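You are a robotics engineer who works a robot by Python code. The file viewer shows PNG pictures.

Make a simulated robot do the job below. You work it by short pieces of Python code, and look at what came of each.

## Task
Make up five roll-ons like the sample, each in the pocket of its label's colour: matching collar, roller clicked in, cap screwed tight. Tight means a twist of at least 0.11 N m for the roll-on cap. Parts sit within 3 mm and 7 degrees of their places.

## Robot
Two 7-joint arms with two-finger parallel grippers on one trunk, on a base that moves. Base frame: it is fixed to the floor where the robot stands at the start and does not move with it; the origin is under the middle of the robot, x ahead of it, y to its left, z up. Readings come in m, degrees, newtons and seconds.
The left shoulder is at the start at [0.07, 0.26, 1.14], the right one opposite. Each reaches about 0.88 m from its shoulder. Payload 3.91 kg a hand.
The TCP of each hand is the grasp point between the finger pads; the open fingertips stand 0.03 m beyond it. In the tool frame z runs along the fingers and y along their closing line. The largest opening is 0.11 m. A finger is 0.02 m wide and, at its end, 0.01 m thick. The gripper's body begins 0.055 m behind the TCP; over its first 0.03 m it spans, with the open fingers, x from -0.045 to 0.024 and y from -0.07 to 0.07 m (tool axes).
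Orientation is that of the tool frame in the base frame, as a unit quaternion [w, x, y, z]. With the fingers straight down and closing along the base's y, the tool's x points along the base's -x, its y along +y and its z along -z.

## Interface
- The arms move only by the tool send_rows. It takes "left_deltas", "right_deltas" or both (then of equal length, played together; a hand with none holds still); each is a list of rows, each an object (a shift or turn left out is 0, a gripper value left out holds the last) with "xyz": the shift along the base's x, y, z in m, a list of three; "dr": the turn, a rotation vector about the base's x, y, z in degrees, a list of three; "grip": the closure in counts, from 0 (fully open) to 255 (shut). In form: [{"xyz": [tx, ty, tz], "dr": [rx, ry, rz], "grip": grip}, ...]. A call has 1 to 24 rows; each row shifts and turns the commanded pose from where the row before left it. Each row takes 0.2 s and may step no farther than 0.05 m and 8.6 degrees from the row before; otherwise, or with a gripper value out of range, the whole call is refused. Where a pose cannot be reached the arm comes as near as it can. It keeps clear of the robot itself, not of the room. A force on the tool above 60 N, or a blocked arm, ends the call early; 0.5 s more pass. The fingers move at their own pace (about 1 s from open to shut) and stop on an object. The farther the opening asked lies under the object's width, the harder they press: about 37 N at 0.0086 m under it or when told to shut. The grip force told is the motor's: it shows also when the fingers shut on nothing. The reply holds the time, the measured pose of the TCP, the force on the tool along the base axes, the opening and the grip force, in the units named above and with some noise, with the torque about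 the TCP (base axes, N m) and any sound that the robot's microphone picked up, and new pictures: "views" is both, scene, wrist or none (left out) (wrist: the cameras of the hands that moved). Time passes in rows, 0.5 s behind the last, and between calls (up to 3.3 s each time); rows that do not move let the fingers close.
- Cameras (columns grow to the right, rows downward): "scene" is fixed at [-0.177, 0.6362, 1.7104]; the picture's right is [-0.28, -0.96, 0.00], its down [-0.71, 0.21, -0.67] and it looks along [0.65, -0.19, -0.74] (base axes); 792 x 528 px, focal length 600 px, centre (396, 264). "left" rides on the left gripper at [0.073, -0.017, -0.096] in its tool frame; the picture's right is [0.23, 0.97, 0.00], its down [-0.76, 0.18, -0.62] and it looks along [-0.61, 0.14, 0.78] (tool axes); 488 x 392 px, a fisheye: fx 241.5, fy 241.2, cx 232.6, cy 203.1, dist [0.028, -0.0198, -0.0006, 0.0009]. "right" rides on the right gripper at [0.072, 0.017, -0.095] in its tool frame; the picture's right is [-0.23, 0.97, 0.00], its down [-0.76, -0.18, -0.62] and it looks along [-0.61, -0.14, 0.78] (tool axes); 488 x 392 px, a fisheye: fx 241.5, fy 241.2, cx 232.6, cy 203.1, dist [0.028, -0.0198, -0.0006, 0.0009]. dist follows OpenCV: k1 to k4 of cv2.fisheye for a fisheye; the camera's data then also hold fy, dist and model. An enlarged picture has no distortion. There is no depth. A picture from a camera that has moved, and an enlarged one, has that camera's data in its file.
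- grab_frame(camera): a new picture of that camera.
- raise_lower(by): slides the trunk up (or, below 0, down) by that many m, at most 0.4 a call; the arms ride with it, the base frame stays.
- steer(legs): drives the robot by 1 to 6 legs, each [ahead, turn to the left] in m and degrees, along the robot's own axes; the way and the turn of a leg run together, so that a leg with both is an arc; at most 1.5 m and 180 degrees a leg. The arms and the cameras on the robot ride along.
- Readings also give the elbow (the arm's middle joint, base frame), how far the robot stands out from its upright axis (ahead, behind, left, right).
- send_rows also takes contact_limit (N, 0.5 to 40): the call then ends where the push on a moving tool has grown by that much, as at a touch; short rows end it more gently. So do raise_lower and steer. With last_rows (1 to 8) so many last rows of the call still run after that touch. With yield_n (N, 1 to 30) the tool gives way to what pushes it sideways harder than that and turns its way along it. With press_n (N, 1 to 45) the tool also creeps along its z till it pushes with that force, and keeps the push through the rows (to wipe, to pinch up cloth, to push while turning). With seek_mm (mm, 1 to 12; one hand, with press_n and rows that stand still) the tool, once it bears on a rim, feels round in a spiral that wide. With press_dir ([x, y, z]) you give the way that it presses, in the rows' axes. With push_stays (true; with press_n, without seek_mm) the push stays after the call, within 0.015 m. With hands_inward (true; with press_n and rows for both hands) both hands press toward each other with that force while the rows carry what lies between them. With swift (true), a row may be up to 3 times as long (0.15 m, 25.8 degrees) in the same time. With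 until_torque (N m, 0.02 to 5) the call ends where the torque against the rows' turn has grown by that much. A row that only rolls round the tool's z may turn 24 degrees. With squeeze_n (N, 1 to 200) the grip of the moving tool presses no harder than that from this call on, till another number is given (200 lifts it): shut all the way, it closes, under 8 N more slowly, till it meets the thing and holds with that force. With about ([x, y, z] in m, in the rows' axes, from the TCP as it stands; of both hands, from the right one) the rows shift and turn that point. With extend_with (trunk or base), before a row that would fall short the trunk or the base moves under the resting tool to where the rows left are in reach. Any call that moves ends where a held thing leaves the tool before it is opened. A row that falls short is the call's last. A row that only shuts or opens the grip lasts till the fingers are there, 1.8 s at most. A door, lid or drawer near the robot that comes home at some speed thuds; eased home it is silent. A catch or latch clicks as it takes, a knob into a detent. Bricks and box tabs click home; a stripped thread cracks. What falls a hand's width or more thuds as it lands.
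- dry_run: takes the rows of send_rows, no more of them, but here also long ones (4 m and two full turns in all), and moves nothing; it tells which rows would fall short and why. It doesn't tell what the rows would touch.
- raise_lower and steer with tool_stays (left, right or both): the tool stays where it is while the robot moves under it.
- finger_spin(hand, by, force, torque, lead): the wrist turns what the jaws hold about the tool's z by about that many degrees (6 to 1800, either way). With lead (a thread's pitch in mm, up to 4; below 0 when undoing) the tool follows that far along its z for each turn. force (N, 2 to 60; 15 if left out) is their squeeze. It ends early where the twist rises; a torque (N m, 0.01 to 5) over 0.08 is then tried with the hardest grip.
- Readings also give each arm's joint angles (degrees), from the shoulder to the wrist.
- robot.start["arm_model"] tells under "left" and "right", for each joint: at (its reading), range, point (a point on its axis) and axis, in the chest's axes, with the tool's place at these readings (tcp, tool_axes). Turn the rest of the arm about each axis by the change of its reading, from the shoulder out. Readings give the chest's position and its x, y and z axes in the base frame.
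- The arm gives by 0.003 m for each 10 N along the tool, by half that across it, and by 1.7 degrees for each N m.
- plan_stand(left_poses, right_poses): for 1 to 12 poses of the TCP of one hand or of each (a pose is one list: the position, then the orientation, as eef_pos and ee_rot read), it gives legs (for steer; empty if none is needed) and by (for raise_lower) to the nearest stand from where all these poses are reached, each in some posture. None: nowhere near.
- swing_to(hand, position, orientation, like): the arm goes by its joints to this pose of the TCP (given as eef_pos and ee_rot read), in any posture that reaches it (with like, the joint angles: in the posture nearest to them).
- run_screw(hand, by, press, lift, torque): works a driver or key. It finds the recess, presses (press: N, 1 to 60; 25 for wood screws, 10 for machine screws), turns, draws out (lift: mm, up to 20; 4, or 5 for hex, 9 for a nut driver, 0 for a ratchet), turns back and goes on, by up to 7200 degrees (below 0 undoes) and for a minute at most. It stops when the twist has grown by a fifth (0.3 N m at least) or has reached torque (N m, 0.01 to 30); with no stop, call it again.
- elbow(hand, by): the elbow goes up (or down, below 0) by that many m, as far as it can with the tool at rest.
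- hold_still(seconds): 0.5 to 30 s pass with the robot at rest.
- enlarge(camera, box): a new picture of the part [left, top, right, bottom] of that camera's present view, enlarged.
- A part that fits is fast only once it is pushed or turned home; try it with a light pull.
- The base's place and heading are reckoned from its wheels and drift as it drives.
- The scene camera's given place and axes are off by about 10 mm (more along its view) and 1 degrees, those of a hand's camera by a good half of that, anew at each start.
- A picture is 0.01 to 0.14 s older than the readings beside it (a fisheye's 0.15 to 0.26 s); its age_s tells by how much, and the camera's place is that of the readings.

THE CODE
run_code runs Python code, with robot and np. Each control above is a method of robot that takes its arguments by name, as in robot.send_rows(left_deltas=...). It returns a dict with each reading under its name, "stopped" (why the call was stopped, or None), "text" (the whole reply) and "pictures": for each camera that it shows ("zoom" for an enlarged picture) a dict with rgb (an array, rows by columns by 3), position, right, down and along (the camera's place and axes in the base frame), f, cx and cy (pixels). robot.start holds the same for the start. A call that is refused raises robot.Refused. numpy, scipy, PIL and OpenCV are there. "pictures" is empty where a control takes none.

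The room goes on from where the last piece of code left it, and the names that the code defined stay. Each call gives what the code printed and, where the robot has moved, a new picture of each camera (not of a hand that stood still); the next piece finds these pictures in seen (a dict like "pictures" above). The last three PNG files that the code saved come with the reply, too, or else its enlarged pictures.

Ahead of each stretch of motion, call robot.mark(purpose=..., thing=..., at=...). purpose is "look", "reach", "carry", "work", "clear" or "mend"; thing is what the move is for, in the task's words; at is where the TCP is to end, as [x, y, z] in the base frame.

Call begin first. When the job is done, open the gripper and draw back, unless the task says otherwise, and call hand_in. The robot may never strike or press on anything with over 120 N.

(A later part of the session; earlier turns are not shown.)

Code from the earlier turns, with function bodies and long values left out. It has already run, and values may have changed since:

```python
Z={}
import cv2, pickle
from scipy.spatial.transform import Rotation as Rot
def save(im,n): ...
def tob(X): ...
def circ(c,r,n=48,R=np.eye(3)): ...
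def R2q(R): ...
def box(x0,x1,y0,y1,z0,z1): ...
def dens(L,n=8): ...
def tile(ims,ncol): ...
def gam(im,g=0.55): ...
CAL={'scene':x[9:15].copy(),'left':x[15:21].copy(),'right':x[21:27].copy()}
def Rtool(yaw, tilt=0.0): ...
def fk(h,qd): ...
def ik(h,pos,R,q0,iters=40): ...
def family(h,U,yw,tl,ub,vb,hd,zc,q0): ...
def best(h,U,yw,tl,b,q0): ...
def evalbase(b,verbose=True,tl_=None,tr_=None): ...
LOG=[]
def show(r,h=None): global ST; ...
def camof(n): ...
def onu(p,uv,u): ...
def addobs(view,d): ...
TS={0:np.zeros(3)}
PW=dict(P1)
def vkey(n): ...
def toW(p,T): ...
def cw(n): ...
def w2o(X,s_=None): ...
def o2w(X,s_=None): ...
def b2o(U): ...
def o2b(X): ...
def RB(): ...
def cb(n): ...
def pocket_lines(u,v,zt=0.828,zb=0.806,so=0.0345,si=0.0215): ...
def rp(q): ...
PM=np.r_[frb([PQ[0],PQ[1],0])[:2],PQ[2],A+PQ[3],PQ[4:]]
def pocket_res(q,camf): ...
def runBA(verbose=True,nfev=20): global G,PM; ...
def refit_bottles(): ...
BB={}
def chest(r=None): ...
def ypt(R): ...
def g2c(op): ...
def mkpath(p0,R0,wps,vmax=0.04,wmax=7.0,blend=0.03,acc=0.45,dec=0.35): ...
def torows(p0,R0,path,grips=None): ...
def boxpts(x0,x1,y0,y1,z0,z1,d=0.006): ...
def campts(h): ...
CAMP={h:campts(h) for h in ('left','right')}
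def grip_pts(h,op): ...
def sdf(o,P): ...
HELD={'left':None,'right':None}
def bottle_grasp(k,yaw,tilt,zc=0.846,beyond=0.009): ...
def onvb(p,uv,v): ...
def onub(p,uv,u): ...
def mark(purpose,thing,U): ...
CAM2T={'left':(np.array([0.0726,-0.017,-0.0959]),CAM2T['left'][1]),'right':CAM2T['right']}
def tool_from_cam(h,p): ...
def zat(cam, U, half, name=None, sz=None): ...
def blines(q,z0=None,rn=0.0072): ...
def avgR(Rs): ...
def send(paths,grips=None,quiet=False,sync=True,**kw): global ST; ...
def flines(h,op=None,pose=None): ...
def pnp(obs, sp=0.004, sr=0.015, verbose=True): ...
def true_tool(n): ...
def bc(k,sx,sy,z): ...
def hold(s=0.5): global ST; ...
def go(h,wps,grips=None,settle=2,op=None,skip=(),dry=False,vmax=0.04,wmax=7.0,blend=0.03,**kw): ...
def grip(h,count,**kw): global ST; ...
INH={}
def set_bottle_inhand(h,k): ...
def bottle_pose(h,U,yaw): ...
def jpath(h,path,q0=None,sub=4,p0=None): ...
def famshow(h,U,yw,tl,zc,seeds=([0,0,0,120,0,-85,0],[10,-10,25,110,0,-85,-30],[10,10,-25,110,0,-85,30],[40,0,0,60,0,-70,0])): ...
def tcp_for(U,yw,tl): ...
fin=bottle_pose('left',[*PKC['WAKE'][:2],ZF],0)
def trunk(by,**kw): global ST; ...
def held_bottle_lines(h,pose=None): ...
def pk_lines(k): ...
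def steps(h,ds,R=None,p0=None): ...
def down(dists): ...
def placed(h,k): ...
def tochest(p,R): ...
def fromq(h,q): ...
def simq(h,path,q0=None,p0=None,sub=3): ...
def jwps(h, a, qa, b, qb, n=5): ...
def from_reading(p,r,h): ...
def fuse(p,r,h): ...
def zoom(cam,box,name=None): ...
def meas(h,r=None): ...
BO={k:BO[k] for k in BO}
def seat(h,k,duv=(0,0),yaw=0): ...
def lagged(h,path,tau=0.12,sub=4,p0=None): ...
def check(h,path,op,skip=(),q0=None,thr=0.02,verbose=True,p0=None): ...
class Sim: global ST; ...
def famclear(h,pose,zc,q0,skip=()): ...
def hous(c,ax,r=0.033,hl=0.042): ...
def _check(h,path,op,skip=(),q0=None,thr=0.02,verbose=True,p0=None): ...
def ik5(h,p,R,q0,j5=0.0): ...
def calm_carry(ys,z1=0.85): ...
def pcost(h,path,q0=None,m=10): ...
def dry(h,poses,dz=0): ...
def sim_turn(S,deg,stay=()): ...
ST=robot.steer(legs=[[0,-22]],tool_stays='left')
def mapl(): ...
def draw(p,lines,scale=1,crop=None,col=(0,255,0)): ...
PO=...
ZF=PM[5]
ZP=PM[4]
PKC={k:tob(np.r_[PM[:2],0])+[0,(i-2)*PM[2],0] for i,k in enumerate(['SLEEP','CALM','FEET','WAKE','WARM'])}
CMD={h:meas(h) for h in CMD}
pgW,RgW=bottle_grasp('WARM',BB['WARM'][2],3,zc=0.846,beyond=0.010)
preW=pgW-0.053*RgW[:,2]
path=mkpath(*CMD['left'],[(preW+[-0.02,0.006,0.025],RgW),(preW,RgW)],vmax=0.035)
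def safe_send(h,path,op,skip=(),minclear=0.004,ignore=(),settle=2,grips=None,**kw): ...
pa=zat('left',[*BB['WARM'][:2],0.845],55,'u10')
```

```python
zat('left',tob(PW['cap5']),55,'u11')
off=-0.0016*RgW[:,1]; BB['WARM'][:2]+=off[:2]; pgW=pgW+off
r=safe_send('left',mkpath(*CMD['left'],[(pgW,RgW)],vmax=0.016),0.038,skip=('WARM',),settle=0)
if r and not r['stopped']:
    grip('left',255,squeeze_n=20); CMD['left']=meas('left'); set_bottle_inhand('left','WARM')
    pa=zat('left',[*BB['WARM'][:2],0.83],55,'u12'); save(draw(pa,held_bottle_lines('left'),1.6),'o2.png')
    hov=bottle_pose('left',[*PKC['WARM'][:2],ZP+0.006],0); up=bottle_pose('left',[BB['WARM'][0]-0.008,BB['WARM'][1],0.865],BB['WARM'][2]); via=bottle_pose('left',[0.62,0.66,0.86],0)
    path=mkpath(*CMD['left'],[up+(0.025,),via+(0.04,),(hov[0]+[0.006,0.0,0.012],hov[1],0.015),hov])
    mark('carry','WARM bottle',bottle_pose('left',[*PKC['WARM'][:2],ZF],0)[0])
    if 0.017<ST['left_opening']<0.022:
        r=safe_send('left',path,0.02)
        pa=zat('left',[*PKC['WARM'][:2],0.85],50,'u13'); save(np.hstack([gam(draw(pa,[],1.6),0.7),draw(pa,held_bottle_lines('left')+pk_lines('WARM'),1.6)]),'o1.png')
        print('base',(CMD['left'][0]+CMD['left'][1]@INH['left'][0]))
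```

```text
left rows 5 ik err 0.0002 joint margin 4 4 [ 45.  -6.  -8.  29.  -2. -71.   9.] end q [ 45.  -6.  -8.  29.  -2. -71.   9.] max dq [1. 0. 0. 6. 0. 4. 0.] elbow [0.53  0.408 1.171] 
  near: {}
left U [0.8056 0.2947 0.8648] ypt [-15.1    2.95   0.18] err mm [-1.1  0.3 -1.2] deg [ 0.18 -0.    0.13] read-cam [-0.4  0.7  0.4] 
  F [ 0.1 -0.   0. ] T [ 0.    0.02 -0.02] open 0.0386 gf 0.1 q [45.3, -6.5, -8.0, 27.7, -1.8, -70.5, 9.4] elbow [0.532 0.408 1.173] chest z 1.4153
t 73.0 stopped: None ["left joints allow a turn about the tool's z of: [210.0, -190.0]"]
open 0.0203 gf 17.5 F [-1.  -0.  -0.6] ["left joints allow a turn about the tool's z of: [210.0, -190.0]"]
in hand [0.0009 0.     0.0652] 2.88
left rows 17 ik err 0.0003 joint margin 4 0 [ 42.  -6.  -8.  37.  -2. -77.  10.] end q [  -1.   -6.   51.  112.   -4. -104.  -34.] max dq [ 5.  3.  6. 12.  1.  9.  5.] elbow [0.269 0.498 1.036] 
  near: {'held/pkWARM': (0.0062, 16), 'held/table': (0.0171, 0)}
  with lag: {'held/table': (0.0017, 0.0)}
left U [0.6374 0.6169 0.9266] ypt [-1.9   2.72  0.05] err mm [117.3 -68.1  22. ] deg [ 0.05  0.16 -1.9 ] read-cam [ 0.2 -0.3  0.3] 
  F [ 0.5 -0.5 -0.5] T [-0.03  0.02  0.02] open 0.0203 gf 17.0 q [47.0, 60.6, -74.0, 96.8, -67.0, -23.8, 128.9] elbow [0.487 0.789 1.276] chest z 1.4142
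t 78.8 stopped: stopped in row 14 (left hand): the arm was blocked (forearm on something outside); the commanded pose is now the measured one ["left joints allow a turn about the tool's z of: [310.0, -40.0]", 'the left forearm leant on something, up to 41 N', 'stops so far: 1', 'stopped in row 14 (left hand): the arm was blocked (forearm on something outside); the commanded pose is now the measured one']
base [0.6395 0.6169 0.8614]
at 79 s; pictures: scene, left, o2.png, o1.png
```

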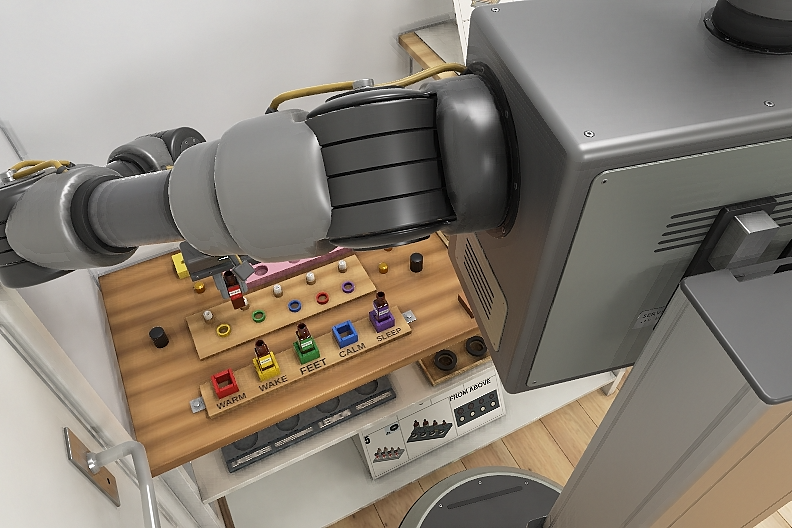

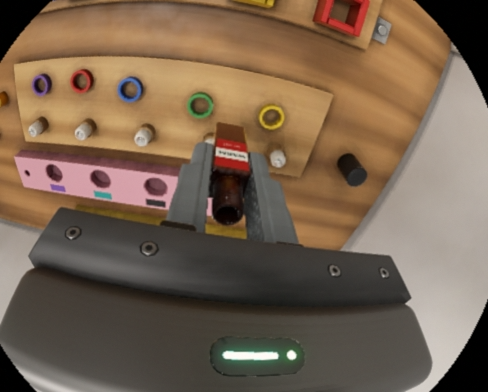

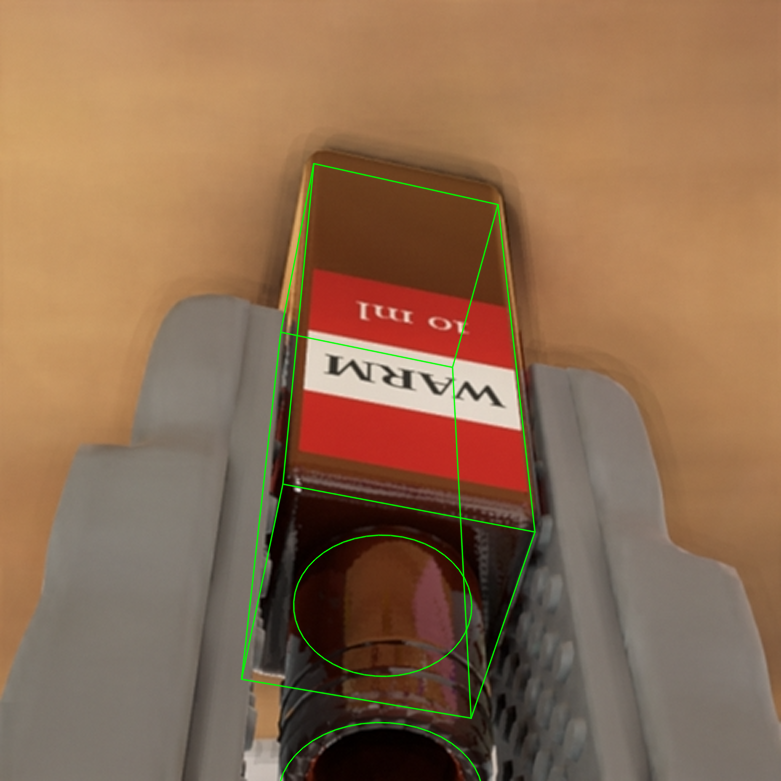

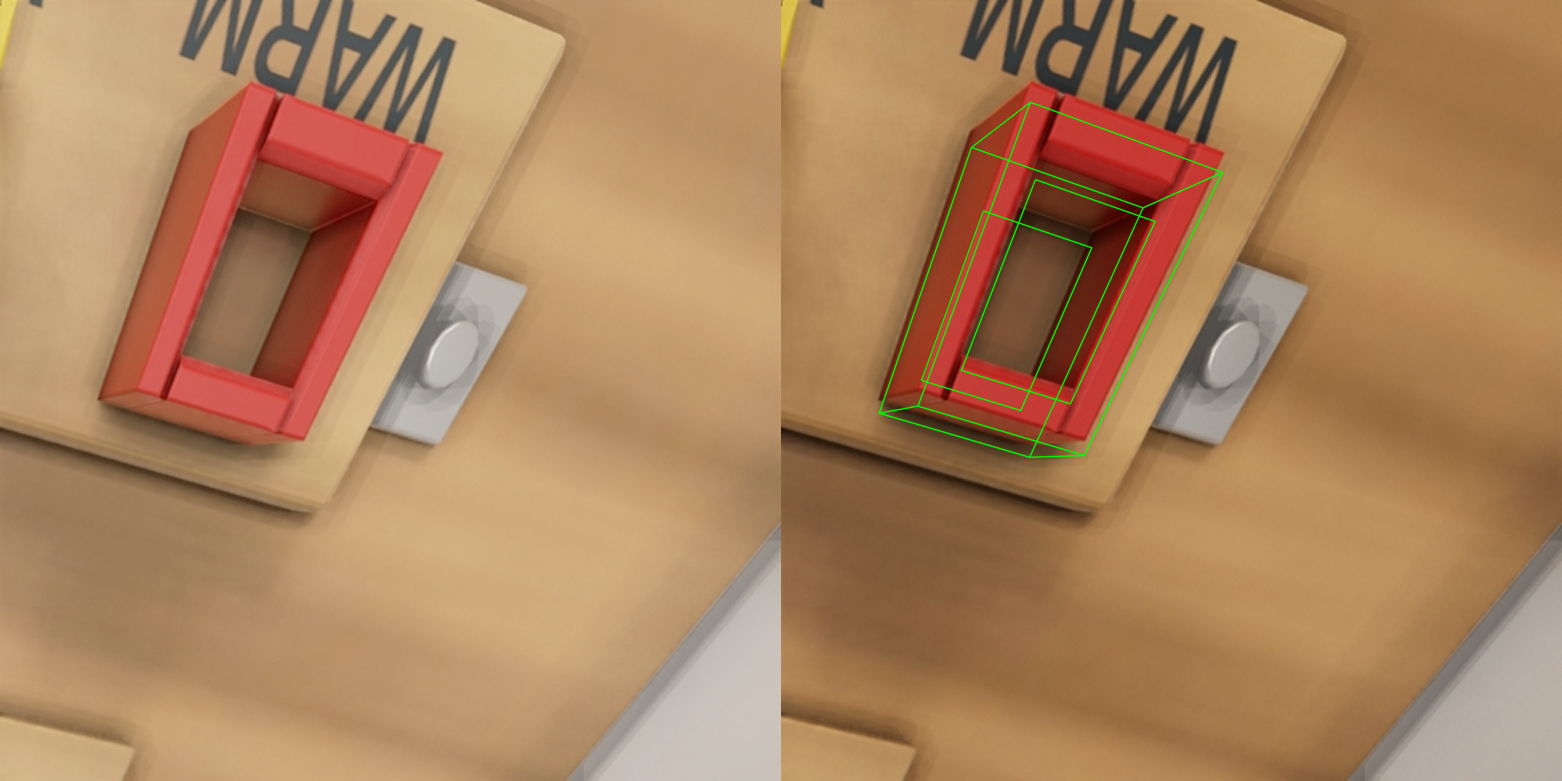

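```python
PATHW=path; P0W=(np.array([0.8056,0.2947,0.8648]),Rtool(-15.1,2.95)); qW=np.array([45.3,-6.5,-8.0,27.7,-1.8,-70.5,9.4])
print(ST['text'])
for j5 in (-2,-10,-20,-30,-40,-50):
    q,e=ik5('left',*P0W,qW,j5); Q=simq('left',PATHW[:13],q,P0W); print(j5,q.round(0),'->',Q[5].round(0),Q[-1].round(0),'minJ2',Q[:,1].min().round(1))
Q=simq('left',PATHW,qW,P0W)
for (p,R),q in zip(PATHW,Q): print(p.round(3),q.round(0))
```

```text
t: 78.8
left_eef_pos: [0.4884, 0.7284, 0.9269]
left_ee_rot: [0.023, -0.081, 0.996, 0.003]
left_ft_force: [0.6, -0.4, -0.5]
left_torque: [-0.03, 0.01, 0.02]
left_opening: 0.0203
left_grip_force: 17.0
left_joint angles: [47.0, 60.6, -74.0, 96.8, -67.0, -23.8, 128.9]
left_elbow: [0.3074, 0.8687, 1.2763]
right_eef_pos: [0.4512, 0.0961, 1.0291]
right_ee_rot: [0.238, -0.179, 0.954, -0.023]
right_ft_force: [0.4, -0.5, 0.2]
right_torque: [0.02, 0.01, 0.01]
right_opening: 0.1099
right_grip_force: 0.0
right_joint angles: [-4.9, 10.2, -20.2, 135.0, 0.9, -100.1, -0.4]
right_elbow: [0.1194, -0.0181, 1.0386]
left joints allow a turn about the tool's z of: [310.0, -40.0]
the left forearm leant on something, up to 41 N
trunk travel left (down, up): [-0.924, 0.016]
robot x, y, heading: [0.0596, 0.2965, -1.4]
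stands out: [0.477, 0.284, 0.649, 0.384]
chest position: [0.0608, 0.2968, 1.4142]
chest axes: [[0.9997, -0.0232, -0.0008], [0.0232, 0.9997, 0.001], [0.0007, -0.001, 1.0]]
stops so far: 1
stopped in row 14 (left hand): the arm was blocked (forearm on something outside); the commanded pose is now the measured one
-2 [ 45.  -6.  -8.  29.  -2. -71.   9.] -> [  22.   -0.    3.   82.   -5. -101.    5.] [   6.    1.   37.  103.   -5. -107.  -20.] minJ2 -6.0
-10 [ 46.  -5. -10.  28. -10. -70.  18.] -> [  23.   -1.    8.   81.  -20. -101.   15.] [  10.   -2.   45.  103.  -21. -107.  -12.] minJ2 -4.5
-20 [ 48.  -4. -14.  24. -19. -67.  28.] -> [  25.   -3.   15.   78.  -41. -102.   30.] [  15.   -5.   57.  101.  -44. -109.   -1.] minJ2 -4.9
-30 [ 54.  -3. -21.  12. -29. -58.  39.] -> [  32.   -3.   26.   67.  -83. -105.   63.] [  25.   -7.   72.   98.  -72. -114.   12.] minJ2 -8.8
-40 [ 55.  -3. -22.  10. -29. -57.  39.] -> [  32.   -3.   26.   67.  -83. -105.   63.] [  25.   -7.   72.   98.  -72. -114.   12.] minJ2 -8.8
-50 [ 55.  -3. -22.  10. -29. -57.  39.] -> [  32.   -3.   26.   67.  -83. -105.   63.] [  25.   -7.   72.   98.  -72. -114.   12.] minJ2 -8.8
[0.803 0.295 0.882] [ 42.  -6.  -8.  38.  -2. -77.  10.]
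[0.799 0.296 0.915] [ 39.  -6.  -8.  49.  -3. -86.  10.]
[0.787 0.316 0.93 ] [ 35.  -4.  -7.  60.  -3. -92.   9.]
[0.771 0.349 0.929] [ 30.  -3.  -4.  68.  -4. -96.   8.]
[0.754 0.383 0.929] [ 26.  -1.  -1.  76.  -4. -99.   7.]
[0.737 0.417 0.929] [  22.   -0.    3.   82.   -5. -101.    5.]
[0.721 0.451 0.928] [  19.    1.    7.   87.   -5. -103.    3.]
[0.704 0.485 0.928] [  16.    1.   11.   91.   -6. -104.   -0.]
[0.687 0.519 0.927] [  13.    2.   16.   95.   -6. -105.   -4.]
[0.671 0.553 0.927] [  11.    2.   21.   98.   -6. -106.   -7.]
[0.654 0.587 0.926] [   9.    2.   26.  100.   -6. -106.  -11.]
[0.637 0.62  0.926] [   8.    2.   32.  101.   -6. -106.  -16.]
[0.617 0.65  0.925] [   6.    1.   37.  103.   -5. -107.  -20.]
[0.587 0.668 0.922] [   4.   -0.   42.  106.   -5. -107.  -24.]
[0.551 0.678 0.919] [   1.   -3.   47.  110.   -5. -107.  -29.]
[0.527 0.685 0.915] [  -0.   -5.   50.  112.   -5. -106.  -33.]
[0.52  0.685 0.905] [  -1.   -6.   51.  112.   -5. -104.  -34.]
at 79 s; pictures: none, as the robot has not moved
```

```python
def jline(h,qa,qb,n=10,op=0.02):
    c,Rc=chest(); d,tl=INH[h]
    for s_ in np.linspace(0,1,n+1):
        q=qa+(qb-qa)*s_; p,R,pts,axs=fk(h,q); p=Rc@p+c; R=Rc@R; P=pts@Rc.T+c
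        up=R@Rtool(0,tl).T@[0,0,1]
        print(round(s_,1),p.round(3),ypt(R),'lean %.0f'%np.degrees(np.arccos(up[2])),'base z %.3f'%(p+R@d)[2],'elbow',P[3].round(3))
qa=np.array(ST['left_joint angles'])
away=(CMD['left'][0]+[0.01,-0.06,0.02],CMD['left'][1]); Q=simq('left',mkpath(*CMD['left'],[away],vmax=0.02)); print(Q[-1].round(0)); qa2=Q[-1]
tgt=(np.array([0.62,0.58,0.945]),Rtool(0,3))
qb,e=ik5('left',*tgt,[7,2,28,102,-5,-107,-12],0); print(qb.round(1),e)
jline('left',qa2,qb)
```

```text
[ 52.  54. -74.  99. -75. -26. 139.]
[   4.4    1.2   23.5  109.     0.  -110.5  -11. ] 0.0001820381283846531
0.0 [0.647 0.557 0.947] [-1.9   2.72  0.05] lean 0 base z 0.881 elbow [0.516 0.752 1.267]
0.1 [0.694 0.479 0.962] [-13.59  16.14  -4.87] lean 14 base z 0.900 elbow [0.519 0.728 1.238]
0.2 [0.734 0.418 0.993] [-21.19  29.32  -4.98] lean 27 base z 0.935 elbow [0.516 0.704 1.209]
0.3 [0.767 0.381 1.029] [-23.58  39.9   -2.22] lean 37 base z 0.978 elbow [0.508 0.68  1.18 ]
0.4 [0.793 0.373 1.061] [-21.24  46.77   1.42] lean 44 base z 1.015 elbow [0.494 0.657 1.152]
0.5 [0.809 0.39  1.08 ] [-15.9   49.27   4.76] lean 46 base z 1.037 elbow [0.475 0.634 1.126]
0.6 [0.811 0.426 1.081] [-9.71 47.03  7.44] lean 44 base z 1.036 elbow [0.451 0.611 1.102]
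0.7 [0.794 0.472 1.062] [-4.61 40.16  9.22] lean 38 base z 1.012 elbow [0.423 0.588 1.08 ]
0.8 [0.756 0.519 1.028] [-1.69 29.36  9.33] lean 28 base z 0.971 elbow [0.392 0.566 1.062]
0.9 [0.697 0.557 0.986] [-0.67 16.18  6.54] lean 15 base z 0.923 elbow [0.357 0.544 1.049]
1.0 [0.62  0.58  0.945] [-0.  3. -0.] lean 0 base z 0.880 elbow [0.319 0.522 1.04 ]
at 79 s; pictures: none, as the robot has not moved
```

```python
mid=(np.array([0.705,0.49,0.918]),Rtool(-3,14))
path=mkpath(*CMD['left'],[mid],vmax=0.03); jpath('left',path); q,wo=check('left',path,0.02)
c,Rc=chest(); HD=np.degrees(np.arctan2(Rc[1,0],Rc[0,0]))
for qq,P in family('left',mid[0],-3,14,c[0],c[1],HD,c[2],q): print(qq.round(0),P[3].round(3))
print(dry('left',path))
```

```text
[0.643 0.606 0.926] [-1.99  3.66  0.04] [ 47.  59. -74.  97. -67. -25. 130.] 0.0000 [0.489 0.781 1.272]
[0.654 0.585 0.924] [-2.17  5.54  0.02] [ 48.  57. -74.  96. -67. -27. 131.] 0.0000 [0.499 0.768 1.265]
[0.667 0.562 0.923] [-2.38  7.63  0.  ] [ 49.  54. -74.  95. -66. -30. 132.] 0.0000 [0.509 0.753 1.257]
[0.679 0.538 0.921] [-2.58  9.72 -0.01] [ 49.  51. -74.  94. -66. -32. 132.] 0.0000 [0.518 0.737 1.249]
[0.692 0.515 0.92 ] [-2.79 11.81 -0.01] [ 50.  48. -75.  93. -65. -35. 133.] 0.0000 [0.528 0.72  1.242]
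[0.701 0.498 0.919] [-2.93 13.27 -0.  ] [ 50.  45. -75.  91. -64. -36. 133.] 0.0000 [0.534 0.708 1.238]
[0.705 0.49  0.918] [-3. 14.  0.] [ 51.  44. -75.  91. -64. -37. 133.] 0.0000 [0.537 0.702 1.236]
left rows 7 ik err 0.0001 joint margin 17 0 [ 47.  59. -74.  97. -67. -25. 130.] end q [ 51.  44. -75.  91. -64. -37. 133.] max dq [1. 3. 0. 1. 1. 3. 1.] elbow [0.537 0.702 1.236] 
  near: {'upper/wall': (-0.0147, 0), 'fore/wall': (0.0073, 0)}
  with lag: {'upper/wall': (-0.0201, 0.0), 'fore/wall': (0.0019, 0.0)}
[ 31.  35. -35.  87. -81. -53. 118.] [0.483 0.674 1.153]
[ 36.  40. -48.  89. -75. -47. 123.] [0.501 0.69  1.18 ]
[ 43.  43. -61.  90. -70. -42. 128.] [0.519 0.699 1.208]
[ 51.  44. -75.  91. -64. -37. 133.] [0.537 0.702 1.236]
[ 59.  45. -89.  92. -58. -33. 137.] [0.554 0.699 1.263]
[  66.   44. -102.   93.  -52.  -29.  142.] [0.571 0.692 1.29 ]
[  74.   42. -116.   94.  -46.  -26.  147.] [0.588 0.678 1.317]
[  81.   38. -129.   94.  -39.  -23.  152.] [0.603 0.658 1.344]
[  86.   33. -142.   95.  -31.  -20.  158.] [0.618 0.631 1.368]
every row is in reach
at 79 s; pictures: scene
```

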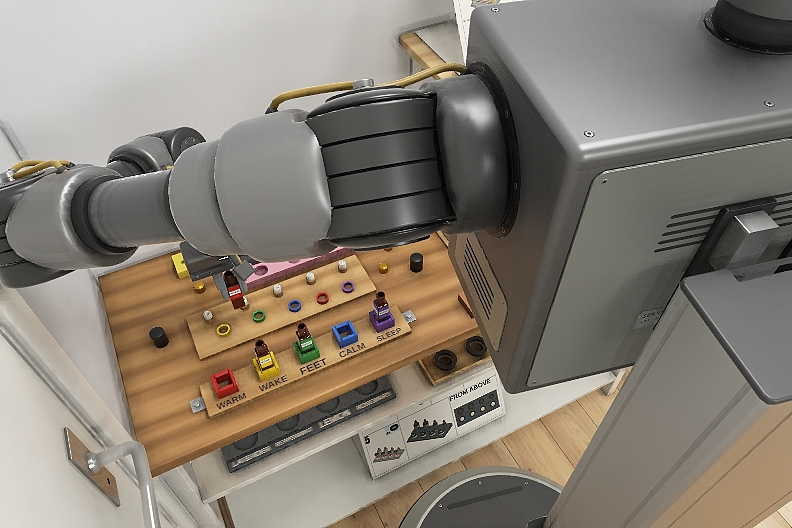

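```python
def conn(U,yw,tl):
    pose=(np.array(U),Rtool(yw,tl)); Q=simq('left',mkpath(*CMD['left'],[pose],vmax=0.03)); q=Q[-1]; pos,Rr=tochest(*pose); prev=None; mx=0; zmin=9
    for k in range(120):
        pp,Rc_,pts,axs=fk('left',q); J=np.vstack([np.cross(axs,pp-pts).T,0.3*axs.T]); n=np.linalg.svd(J)[2][-1]
        if prev is None: n=n*np.sign(n[2])
        elif n@prev<0: n=-n
        prev=n; qn=q+4*n
        if abs(qn[4])>83: return 'blocked',q.round(0)
        q,e,pts=ik('left',pos,Rr,qn); mx=max(mx,abs(q[4]))
        if pts[3][2]>zmin+1e-5: return 'ok max J5 %.0f'%mx,q.round(0)
        zmin=min(zmin,pts[3][2])
    return '?',q
for u in (0.70,0.74,0.77):
    for tl in (10,15,20,25):
        print(u,tl,conn([u,0.49,0.905],-3,tl))
```

```text
0.7 10 ('blocked', array([ 32.,  34., -37.,  83., -82., -51., 118.]))
0.7 15 ('blocked', array([ 22.,  27., -16.,  86., -82., -64., 105.]))
0.7 20 ('ok max J5 71', array([  6.,   1.,   9.,  98.,   2., -84.,  -1.]))
0.7 25 ('ok max J5 56', array([  3.,  -0.,   9., 100.,   4., -78.,  -4.]))
0.74 10 ('blocked', array([ 30.,  24., -14.,  71., -83., -64.,  97.]))
0.74 15 ('ok max J5 75', array([ 14.,   2.,   8.,  88.,   6., -87.,  -5.]))
0.74 20 ('ok max J5 65', array([ 12.,   1.,   9.,  90.,   3., -82.,  -3.]))
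0.74 25 ('ok max J5 53', array([  9.,   1.,  10.,  92.,   1., -76.,  -1.]))
0.77 10 ('ok max J5 76', array([ 21.,   3.,   8.,  77.,   5., -89.,  -4.]))
0.77 15 ('ok max J5 69', array([ 19.,   3.,   9.,  81.,   1., -85.,  -2.]))
0.77 20 ('ok max J5 61', array([ 16.,   2.,  10.,  84.,   5., -80.,  -5.]))
0.77 25 ('ok max J5 51', array([ 14.,   1.,  10.,  86.,   2., -75.,  -3.]))
at 79 s; pictures: none, as the robot has not moved
```

```python
mid=(np.array([0.745,0.49,0.907]),Rtool(-3,17))
path=mkpath(*CMD['left'],[mid],vmax=0.028)
mark('mend','WARM bottle',mid[0])
r=safe_send('left',path,0.02,ignore=(('upper','wall'),('fore','wall')),settle=0)
if r and not r['stopped']:
    ST=robot.elbow(hand='left',by=-0.25); show(ST,'left'); CMD['left']=meas('left'); print(CMD['left'][0],ypt(CMD['left'][1]),o2b(ST['left_elbow']))
```

```text
left rows 8 ik err 0.0001 joint margin 17 0 [ 47.  59. -74.  96. -67. -25. 129.] end q [ 51.  42. -75.  82. -57. -36. 124.] max dq [1. 3. 0. 3. 2. 2. 1.] elbow [0.543 0.689 1.232] 
  near: {'upper/wall': (-0.0147, 0), 'fore/wall': (0.0073, 0)}
  with lag: {'upper/wall': (-0.0201, 0.0), 'fore/wall': (0.0019, 0.0)}
left U [0.746  0.4903 0.9072] ypt [-3.19 17.08 -0.18] err mm [1.  0.3 0.2] deg [-0.19 -0.07 -0.19] read-cam [-0.9  0.6 -0.7] 
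  F [-0.2 -0.6 -1.2] T [ 0.03 -0.02 -0.05] open 0.0203 gf 16.9 q [51.1, 42.1, -75.2, 82.5, -57.0, -36.2, 123.8] elbow [0.543 0.69  1.23 ] chest z 1.4144
t 80.9 stopped: None ["left joints allow a turn about the tool's z of: [330.0, -250.0]", 'the left forearm leant on something, up to 5 N', 'stops so far: 1']
t: 83.3
left_eef_pos: [0.6178, 0.6262, 0.9065]
left_ee_rot: [0.147, -0.069, 0.987, 0.009]
left_ft_force: [-0.8, 0.0, -1.5]
left_torque: [0.02, 0.0, 0.0]
left_opening: 0.0203
left_grip_force: 17.9
left_joint angles: [16.7, 8.6, 12.1, 83.8, -50.4, -82.2, 46.9]
left_elbow: [0.2722, 0.6168, 1.0646]
left hand out of reach, approached as far as the arm can: row 1
robot x, y, heading: [0.0596, 0.2965, -1.4]
chest position: [0.0605, 0.2975, 1.4141]
stops so far: 1
[0.7457 0.4908 0.9072] [-3.18 16.99 -0.19] [0.4039 0.549  1.0646]
at 83 s; pictures: scene, left
```

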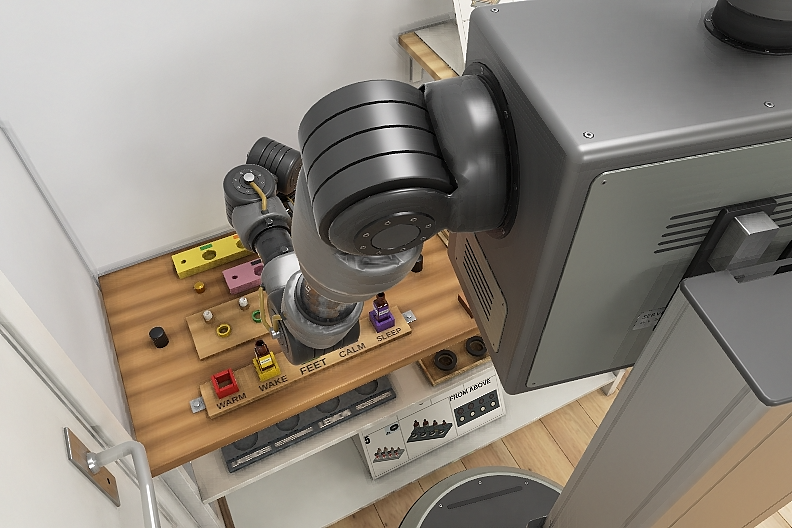

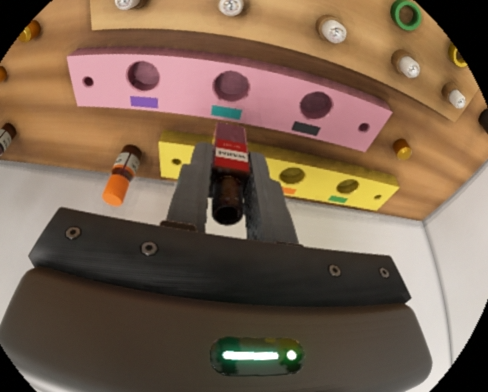

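```python
qa=np.array(ST['left_joint angles'])
tgt=(np.array([0.665,0.60,0.935]),Rtool(0,3))
qb,e=ik5('left',*tgt,[10,2,28,98,-5,-106,-12],0); print(qb.round(1),e)
jline('left',qa,qb)
with Sim() as S:
    path=S.run('left',[tgt],0.02)
    w=jwps('left',S.CMD['left'],qa,tgt,qb)
with Sim() as S:
    S.run('left',w+[tgt],0.02)
```

```text
[  10.3    4.1   24.7   98.7    0.  -106.9  -12.5] 0.00012625584448241849
0.0 [0.744 0.49  0.907] [-3.23 16.97 -0.2 ] lean 14 base z 0.844 elbow [0.406 0.547 1.066]
0.1 [0.744 0.504 0.911] [-2.55 16.5   1.54] lean 14 base z 0.848 elbow [0.401 0.546 1.064]
0.2 [0.741 0.519 0.915] [-1.91 15.67  2.98] lean 13 base z 0.852 elbow [0.397 0.545 1.062]
0.3 [0.737 0.533 0.918] [-1.35 14.51  4.09] lean 12 base z 0.855 elbow [0.393 0.543 1.06 ]
0.4 [0.73  0.546 0.921] [-0.89 13.09  4.81] lean 11 base z 0.858 elbow [0.388 0.542 1.058]
0.5 [0.722 0.558 0.924] [-0.53 11.46  5.13] lean 10 base z 0.860 elbow [0.384 0.54  1.056]
0.6 [0.713 0.57  0.927] [-0.27  9.69  5.01] lean 8 base z 0.862 elbow [0.379 0.539 1.055]
0.7 [0.702 0.579 0.929] [-0.1   7.88  4.43] lean 7 base z 0.864 elbow [0.374 0.538 1.053]
0.8 [0.69  0.588 0.931] [-0.01  6.1   3.4 ] lean 5 base z 0.866 elbow [0.37  0.536 1.052]
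0.9 [0.678 0.595 0.933] [0.02 4.45 1.91] lean 2 base z 0.868 elbow [0.365 0.535 1.05 ]
1.0 [0.665 0.6   0.935] [-0.  3.  0.] lean 0 base z 0.870 elbow [0.361 0.534 1.049]
left rows 6 ik err 0.0001 joint margin 3 5 [  23.   -6.   55.   94.  -63. -112.   20.] end q [  23.   -6.   55.   94.  -63. -112.   20.] max dq [ 2.  4. 11.  2.  6.  8.  7.] elbow [0.415 0.469 1.071] 
  near: {}
left rows 6 ik err 0.0002 joint margin 4 5 [  21.   -5.   53.   95.  -58. -111.   18.] end q [  21.   -5.   53.   95.  -58. -111.   18.] max dq [ 2.  4. 12.  3.  3.  7. 10.] elbow [0.409 0.473 1.068] 
  near: {}
at 83 s; pictures: none, as the robot has not moved
```

```python
def swing(h,pose,like):
    global ST
    ST=robot.swing_to(hand=h,position=b2o(pose[0]).tolist(),orientation=R2q(RB()@pose[1]),like=[float(a) for a in like]); LOG.append({k:v for k,v in ST.items() if k!='pictures'})
    CMD[h]=meas(h); print(h,'U',CMD[h][0],ypt(CMD[h][1]),'q',ST[h+'_joint angles'],'elbow',o2b(ST[h+'_elbow']).round(3),'open',ST[h+'_opening'],'t',ST['t'],ST['stopped'],[l for l in ST['text'].split('\n') if not l.startswith(('left_','right_','t:','trunk travel','robot x','stands out','chest '))])
tgt=(np.array([0.645,0.635,0.925]),Rtool(0,3))
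qb,e=ik5('left',*tgt,[10,2,28,98,-5,-106,-12],0); print(qb.round(1),e); jline('left',qa,qb,5)
mark('carry','WARM bottle',tgt[0]); swing('left',tgt,qb)
hov=bottle_pose('left',[*PKC['WARM'][:2],ZP+0.006],0); fin=bottle_pose('left',[*PKC['WARM'][:2],ZF],0)
path=mkpath(*CMD['left'],[bottle_pose('left',[0.59,0.678,0.856],0),(hov[0]+[0.006,0.0,0.010],hov[1],0.015),hov],vmax=0.03)
check('left',path,0.02); print(dry('left',path+[fin]))
```

```text
[   8.4    3.8   30.7   99.3   -0.2 -105.7  -18.3] 0.00013994664173469092
0.0 [0.744 0.49  0.907] [-3.23 16.97 -0.2 ] lean 14 base z 0.844 elbow [0.406 0.547 1.066]
0.2 [0.74  0.525 0.913] [-1.97 15.64  2.87] lean 13 base z 0.850 elbow [0.395 0.546 1.061]
0.4 [0.726 0.56  0.918] [-0.99 12.97  4.66] lean 11 base z 0.854 elbow [0.383 0.544 1.057]
0.6 [0.704 0.59  0.921] [-0.38  9.5   4.84] lean 8 base z 0.856 elbow [0.371 0.542 1.053]
0.8 [0.676 0.616 0.923] [-0.1   5.92  3.27] lean 4 base z 0.858 elbow [0.36  0.54  1.049]
1.0 [0.645 0.635 0.925] [-0.  3.  0.] lean 0 base z 0.860 elbow [0.347 0.538 1.046]
Traceback (most recent call last):
  File "code88", line 8, in <module>
    mark('carry','WARM bottle',tgt[0]); swing('left',tgt,qb)
                                        ~~~~~^^^^^^^^^^^^^^^
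  File "code88", line 4, in swing
    ST=robot.swing_to(hand=h,position=b2o(pose[0]).tolist(),orientation=R2q(RB()@pose[1]),like=[float(a) for a in like]); LOG.append({k:v for k,v in ST.items() if k!='pictures'})
Refused: it found no way there; nothing moved
at 83 s; pictures: scene
```

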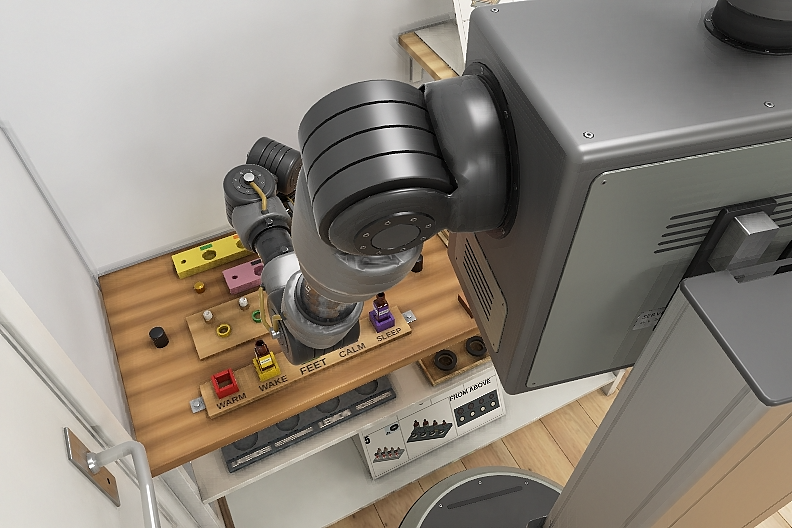

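```python
CMD['right']=meas('right'); qR=np.array(ST['right_joint angles']); pr0,Rr0=fromq('right',qR)
def probe(qs):
    P=[fromq('right',np.array(q,float)) for q in qs]
    return robot.dry_run(right_deltas=torows(pr0,Rr0,P))['text']
for j7 in (0,-25,25,-45,45,-70,70,-90,90,160):
    pre_=[list(qR[:6])+[a] for a in np.linspace(0,j7,max(2,int(abs(j7)/20)+1))[1:]]
    t=probe(pre_+[list(qR[:5])+[j6,j7] for j6 in (-102,-104,-106,-108,-110,-112,-114)])
    print(j7,len(pre_),t[:230])
```

```text
0 1 every row is in reach
-25 1 right hand would fall short: row 4, 5, 6, 7, 8 (row 4: the arm would meet the robot's body; short by 0.007 m and 2.0 degrees; another posture of the arm reaches the last pose; with extend_with the robot looks for a place from whic
25 1 every row is in reach
-45 2 every row is in reach
45 2 every row is in reach
-70 3 every row is in reach
70 3 every row is in reach
-90 4 every row is in reach
90 4 every row is in reach
160 8 every row is in reach
at 83 s; pictures: scene
```

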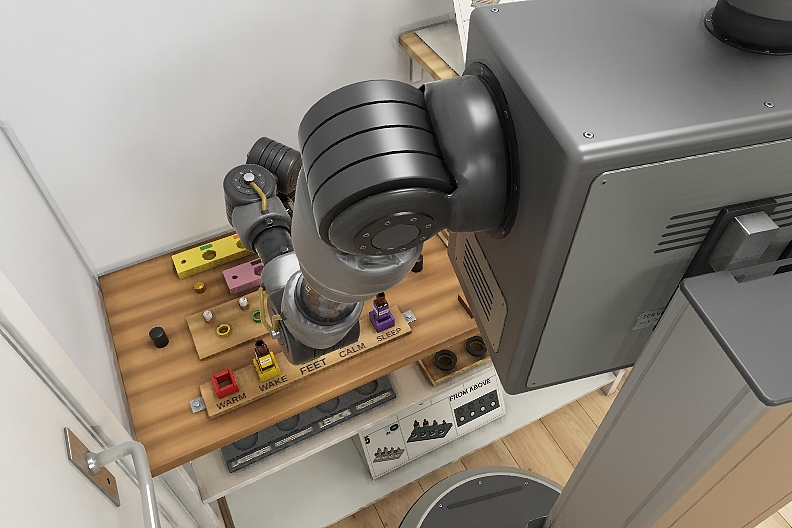

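```python
hold(0.5); CMD['left']=meas('left'); p,R=CMD['left']
pa=zat('right',p+R@[0.03,0,-0.08],38,'h1')
L=[dens(l,3)@R.T+p for l in box(-.024,.024,-.055,.055,-.112,-.055)]
cc=CAM2T['left'][0]; Rc_=CAM2T['left'][1]
L+=[(dens(l,3)@Rc_.T+cc)@R.T+p for l in box(-.024,.024,-.024,.024,-.03,.003)]
save(np.hstack([gam(draw(pa,[],2),0.7),gam(draw(pa,L,2),0.7)]),'o1.png'); print(pa['position'],p)
```

```text
[0.3542 0.0206 1.0797] [0.7459 0.4907 0.9072]
at 84 s; pictures: scene, o1.png
```

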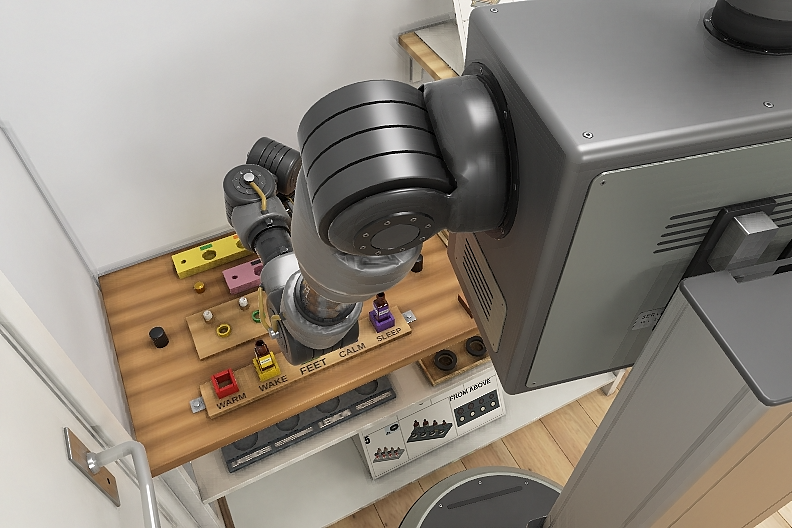

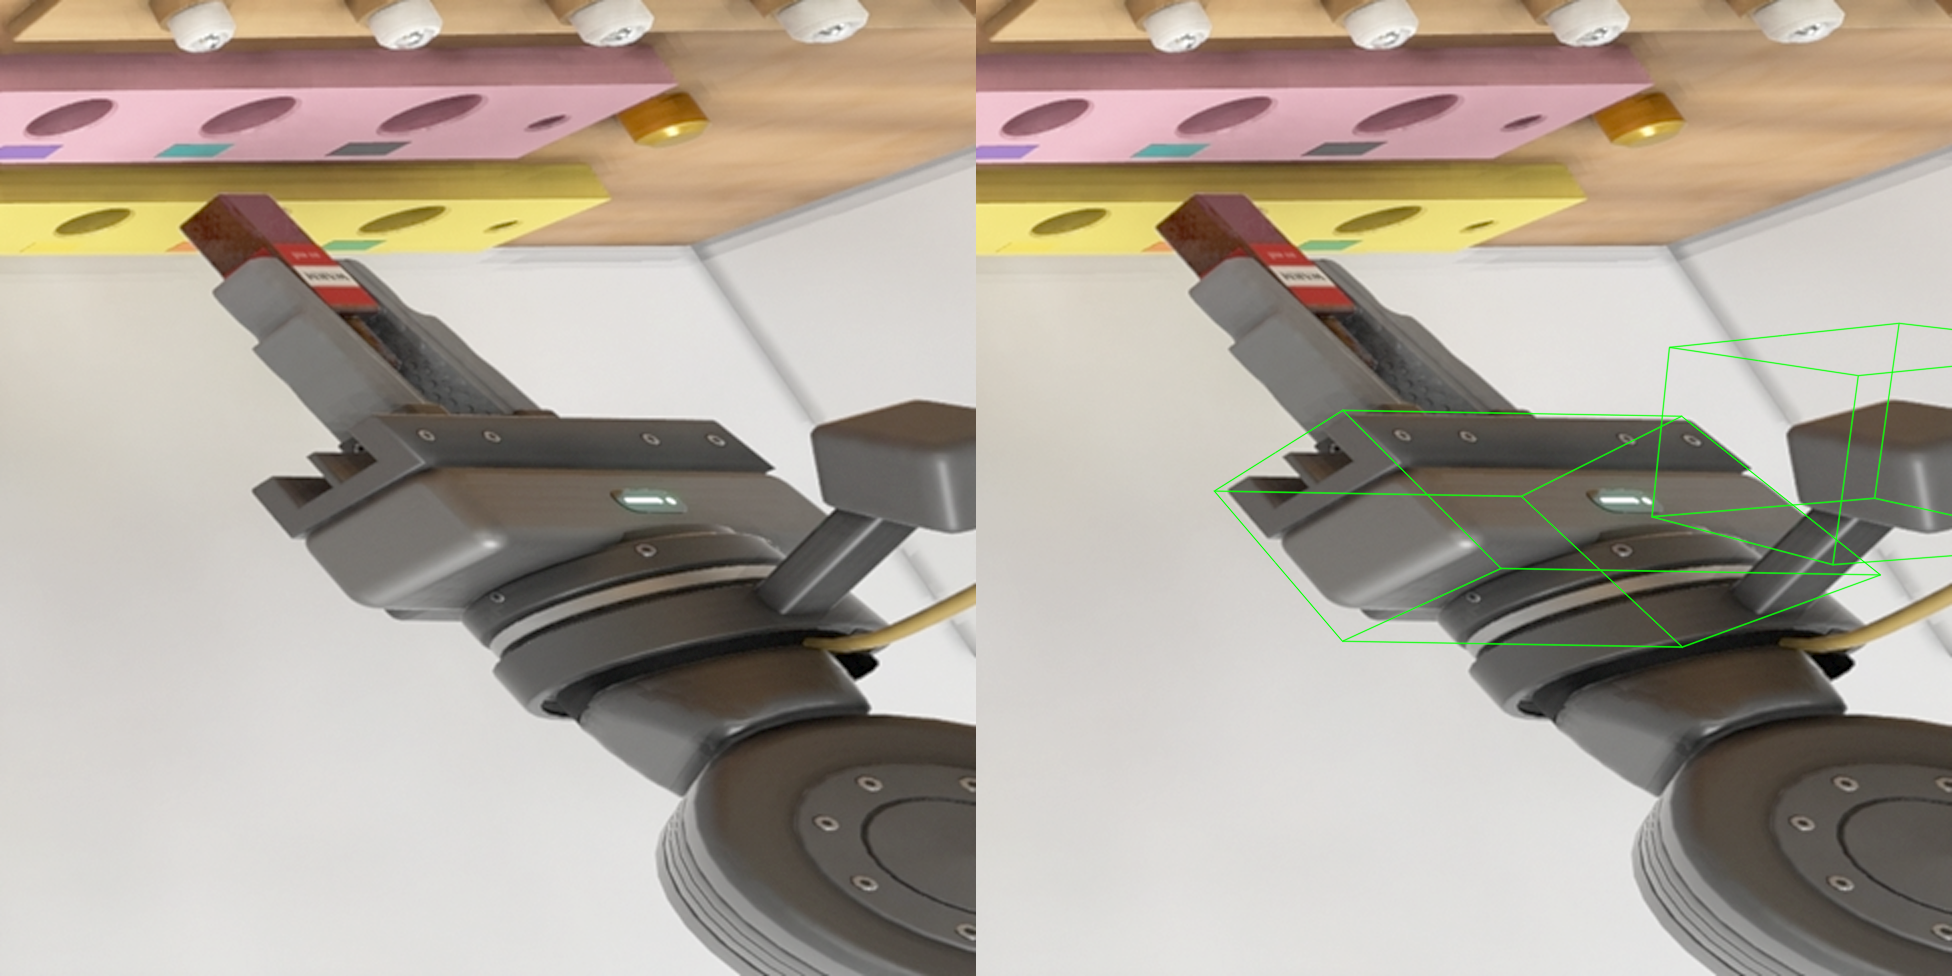

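```python
def camT(h):
    R0=CAM2T[h][1]; return CAM2T[h][0]+R0@CAL[h][:3],R0@Rot.from_rotvec(CAL[h][3:]).as_matrix()
cc,Rc_=camT('left')
pa=zat('right',p+R@cc,20,'h2')
ims=[gam(draw(pa,[],1.5),0.7)]
for bx in [(-.015,.015,-.0125,.0125,-.022,-.002),(-.021,.021,-.0125,.0125,-.025,-.004)]:
    ims.append(gam(draw(pa,[(dens(l,3)@Rc_.T+cc)@R.T+p for l in box(*bx)],1.5),0.7))
save(np.hstack(ims),'o1.png'); print(cc,camT('right')[0])
```

```text
[ 0.0701 -0.0163 -0.1011] [ 0.085   0.0263 -0.1026]
at 84 s; pictures: none, as the robot has not moved
```

View /workdir/runs/start0/o1.png

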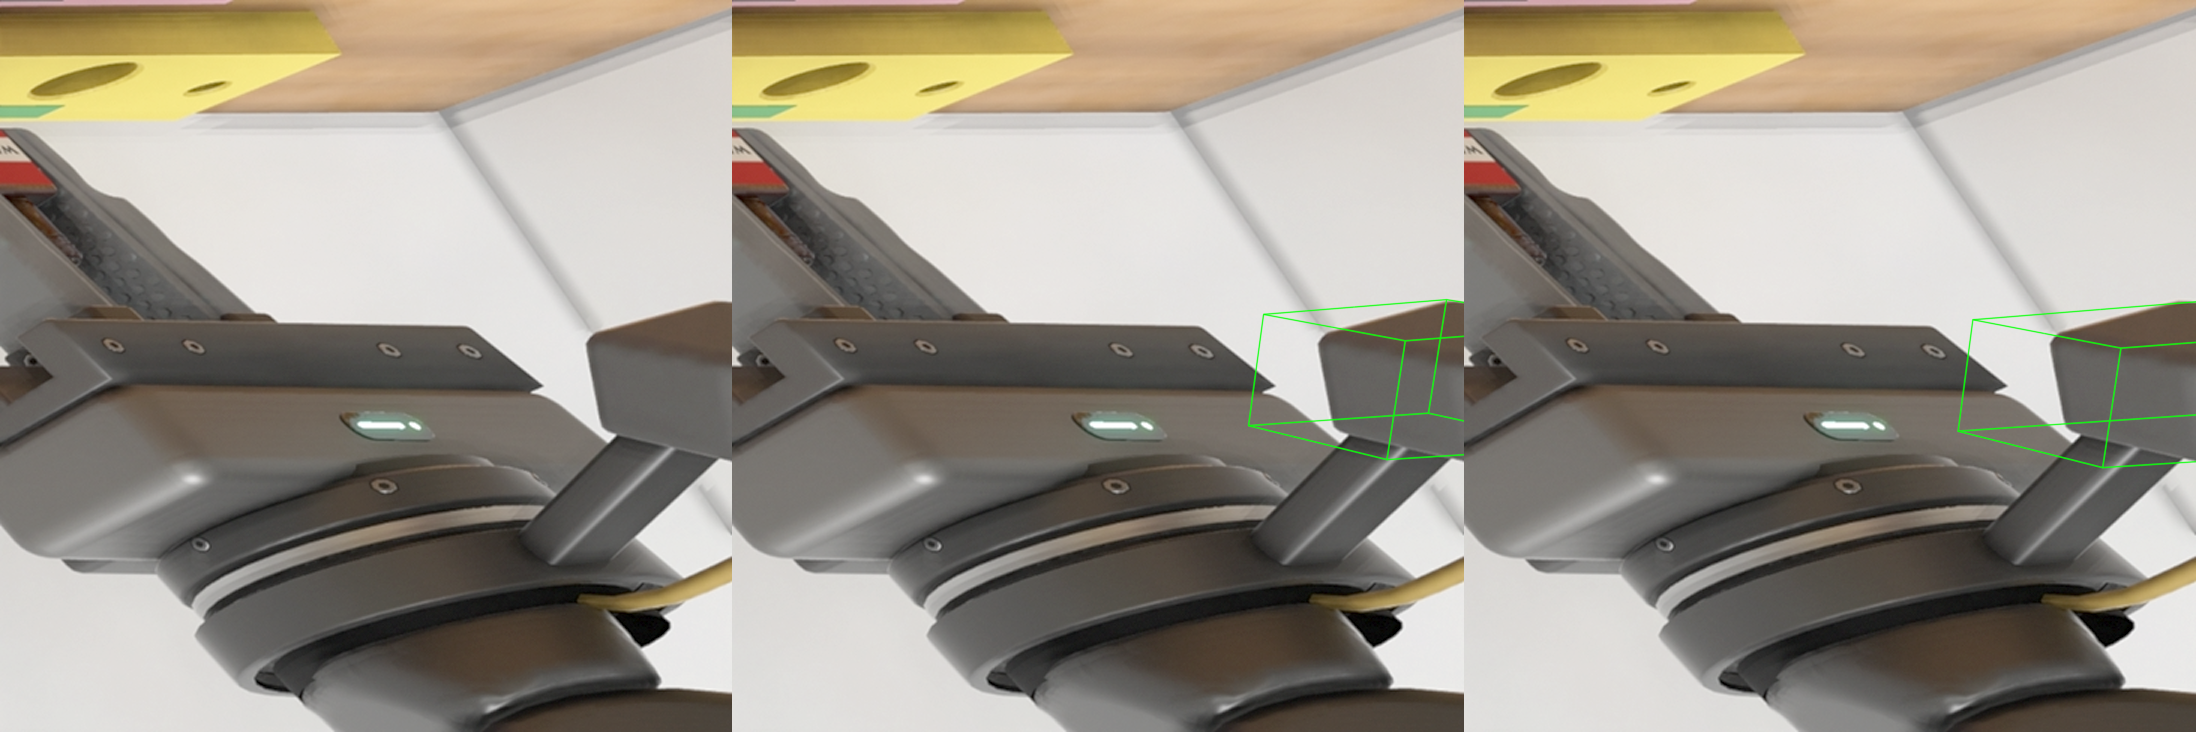

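```python
for h,sg in (('left',-1),('right',1)):
    CAMP[h]=np.vstack([boxpts(-.016,.016,-.016,.016,-0.024,0.001,0.005)@CAM2T[h][1].T+np.array([0.077,sg*0.018,-0.099]),boxpts(-.014,.014,-.014,.014,-0.022,0.0,0.005)@camT(h)[1].T+camT(h)[0]])
def grip_pts(h,op):
    o=op/2; D={}
    fg=np.vstack([boxpts(-.01,.01,o,o+.0095,0.008,.03,0.004),boxpts(-.01,.01,o,o+.015,-0.035,0.008),boxpts(-.013,.013,o,o+.017,-0.06,-0.035)])
    D['finger']=np.vstack([fg,fg*[1,-1,1]])
    ring=np.vstack([circ([0,0,z],0.04,24) for z in (-.112,-.125,-.14)]+[circ([0,0,-.16],0.032,16)])
    D['body']=np.vstack([boxpts(-.024,.024,-.055,.055,-.108,-.055),boxpts(-.045,-.024,-.03,.03,-.115,-.075),ring])
    sg=-1 if h=='left' else 1
    D['cam']=np.vstack([CAMP[h],np.linspace([0.035,sg*0.008,-0.125],[0.08,sg*0.018,-0.11],8)+[0,0,0.008]])
    return D
_check0=_check
def _check(h,path,op,skip=(),q0=None,thr=0.02,verbose=True,p0=None):
    q,w=_check0(h,path,op,skip,q0,thr,verbose,p0); Q=simq(h,path,q0,p0)
    z=(Q[:,6]>-60)&(Q[:,6]<30)&(Q[:,5]<-100.5)
    if z.any():
        w[('self','camera')]=(-1,int(np.argmax(z)))
        if verbose: print('  CAMERA/FOREARM risk',Q[z][0].round(0))
    if Q[:,1].min()<-7.5 and verbose: print('  CHEST risk',Q[Q[:,1].argmin()].round(0))
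    if Q[:,1].min()<-7.5: w[('self','chest')]=(-1,int(Q[:,1].argmin()))
    return q,w
qa=np.array(ST['left_joint angles'])
tgt=(np.array([0.625,0.655,0.925]),Rtool(80,3))
qb,e=ik5('left',*tgt,[10,2,28,98,-5,-106,55],0); print(qb.round(1),e); jline('left',qa,qb,5)
hov=bottle_pose('left',[*PKC['WARM'][:2],ZP+0.006],90); fin=bottle_pose('left',[*PKC['WARM'][:2],ZF],90)
with Sim() as S:
    ST['left_joint angles']=qb.tolist(); CMD['left']=tgt
    S.run('left',[bottle_pose('left',[0.58,0.683,0.854],90),(hov[0]+[0.005,0.0,0.009],hov[1],0.015),hov],0.02,vmax=0.03); S.run('left',[fin],0.02,('pkWARM','pkboard'),vmax=0.01)
    HELD['left']=None; S.run('left',[(fin[0]-0.06*fin[1][:,2],fin[1])],0.036,('pkWARM','pkboard'))
```

```text
[   5.6    6.3   29.6  100.8    0.  -107.5   62.5] 5.472811823921969e-05
0.0 [0.745 0.491 0.907] [-3.13 17.03 -0.22] lean 14 base z 0.844 elbow [0.406 0.548 1.066]
0.2 [0.736 0.531 0.911] [13.65 15.65 -0.61] lean 13 base z 0.848 elbow [0.392 0.55  1.06 ]
0.4 [0.717 0.57  0.915] [30.44 13.48 -1.04] lean 11 base z 0.851 elbow [0.378 0.552 1.055]
0.6 [0.691 0.605 0.918] [47.16 10.56 -1.22] lean 8 base z 0.853 elbow [0.363 0.553 1.051]
0.8 [0.66  0.633 0.921] [63.72  7.02 -0.93] lean 4 base z 0.856 elbow [0.348 0.555 1.047]
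1.0 [0.625 0.655 0.925] [80.  3. -0.] lean 0 base z 0.860 elbow [0.333 0.557 1.044]
left rows 6 ik err 0.0002 joint margin 7 1 [   2.    5.   33.  104.    2. -108.   64.] end q [  -6.   -0.   39.  111.    4. -105.   60.] max dq [3. 2. 2. 3. 1. 1. 2.] elbow [0.249 0.537 1.035] 
  near: {'held/pkWARM': (0.0062, 5)}
left rows 5 ik err 0.0000 joint margin 9 4 [  -6.   -1.   39.  107.    4. -100.   60.] end q [  -6.   -1.   39.  107.    4. -100.   60.] max dq [0. 0. 0. 1. 0. 1. 0.] elbow [0.247 0.533 1.035] 
  near: {'held/table': (0.0122, 4)}
left rows 3 ik err 0.0002 joint margin 3 2 [  -5.    1.   39.  116.    4. -112.   61.] end q [  -5.    1.   39.  116.    4. -112.   61.] max dq [0. 1. 0. 4. 0. 5. 0.] elbow [0.254 0.542 1.035] 
  near: {}
at 84 s; pictures: none, as the robot has not moved
```

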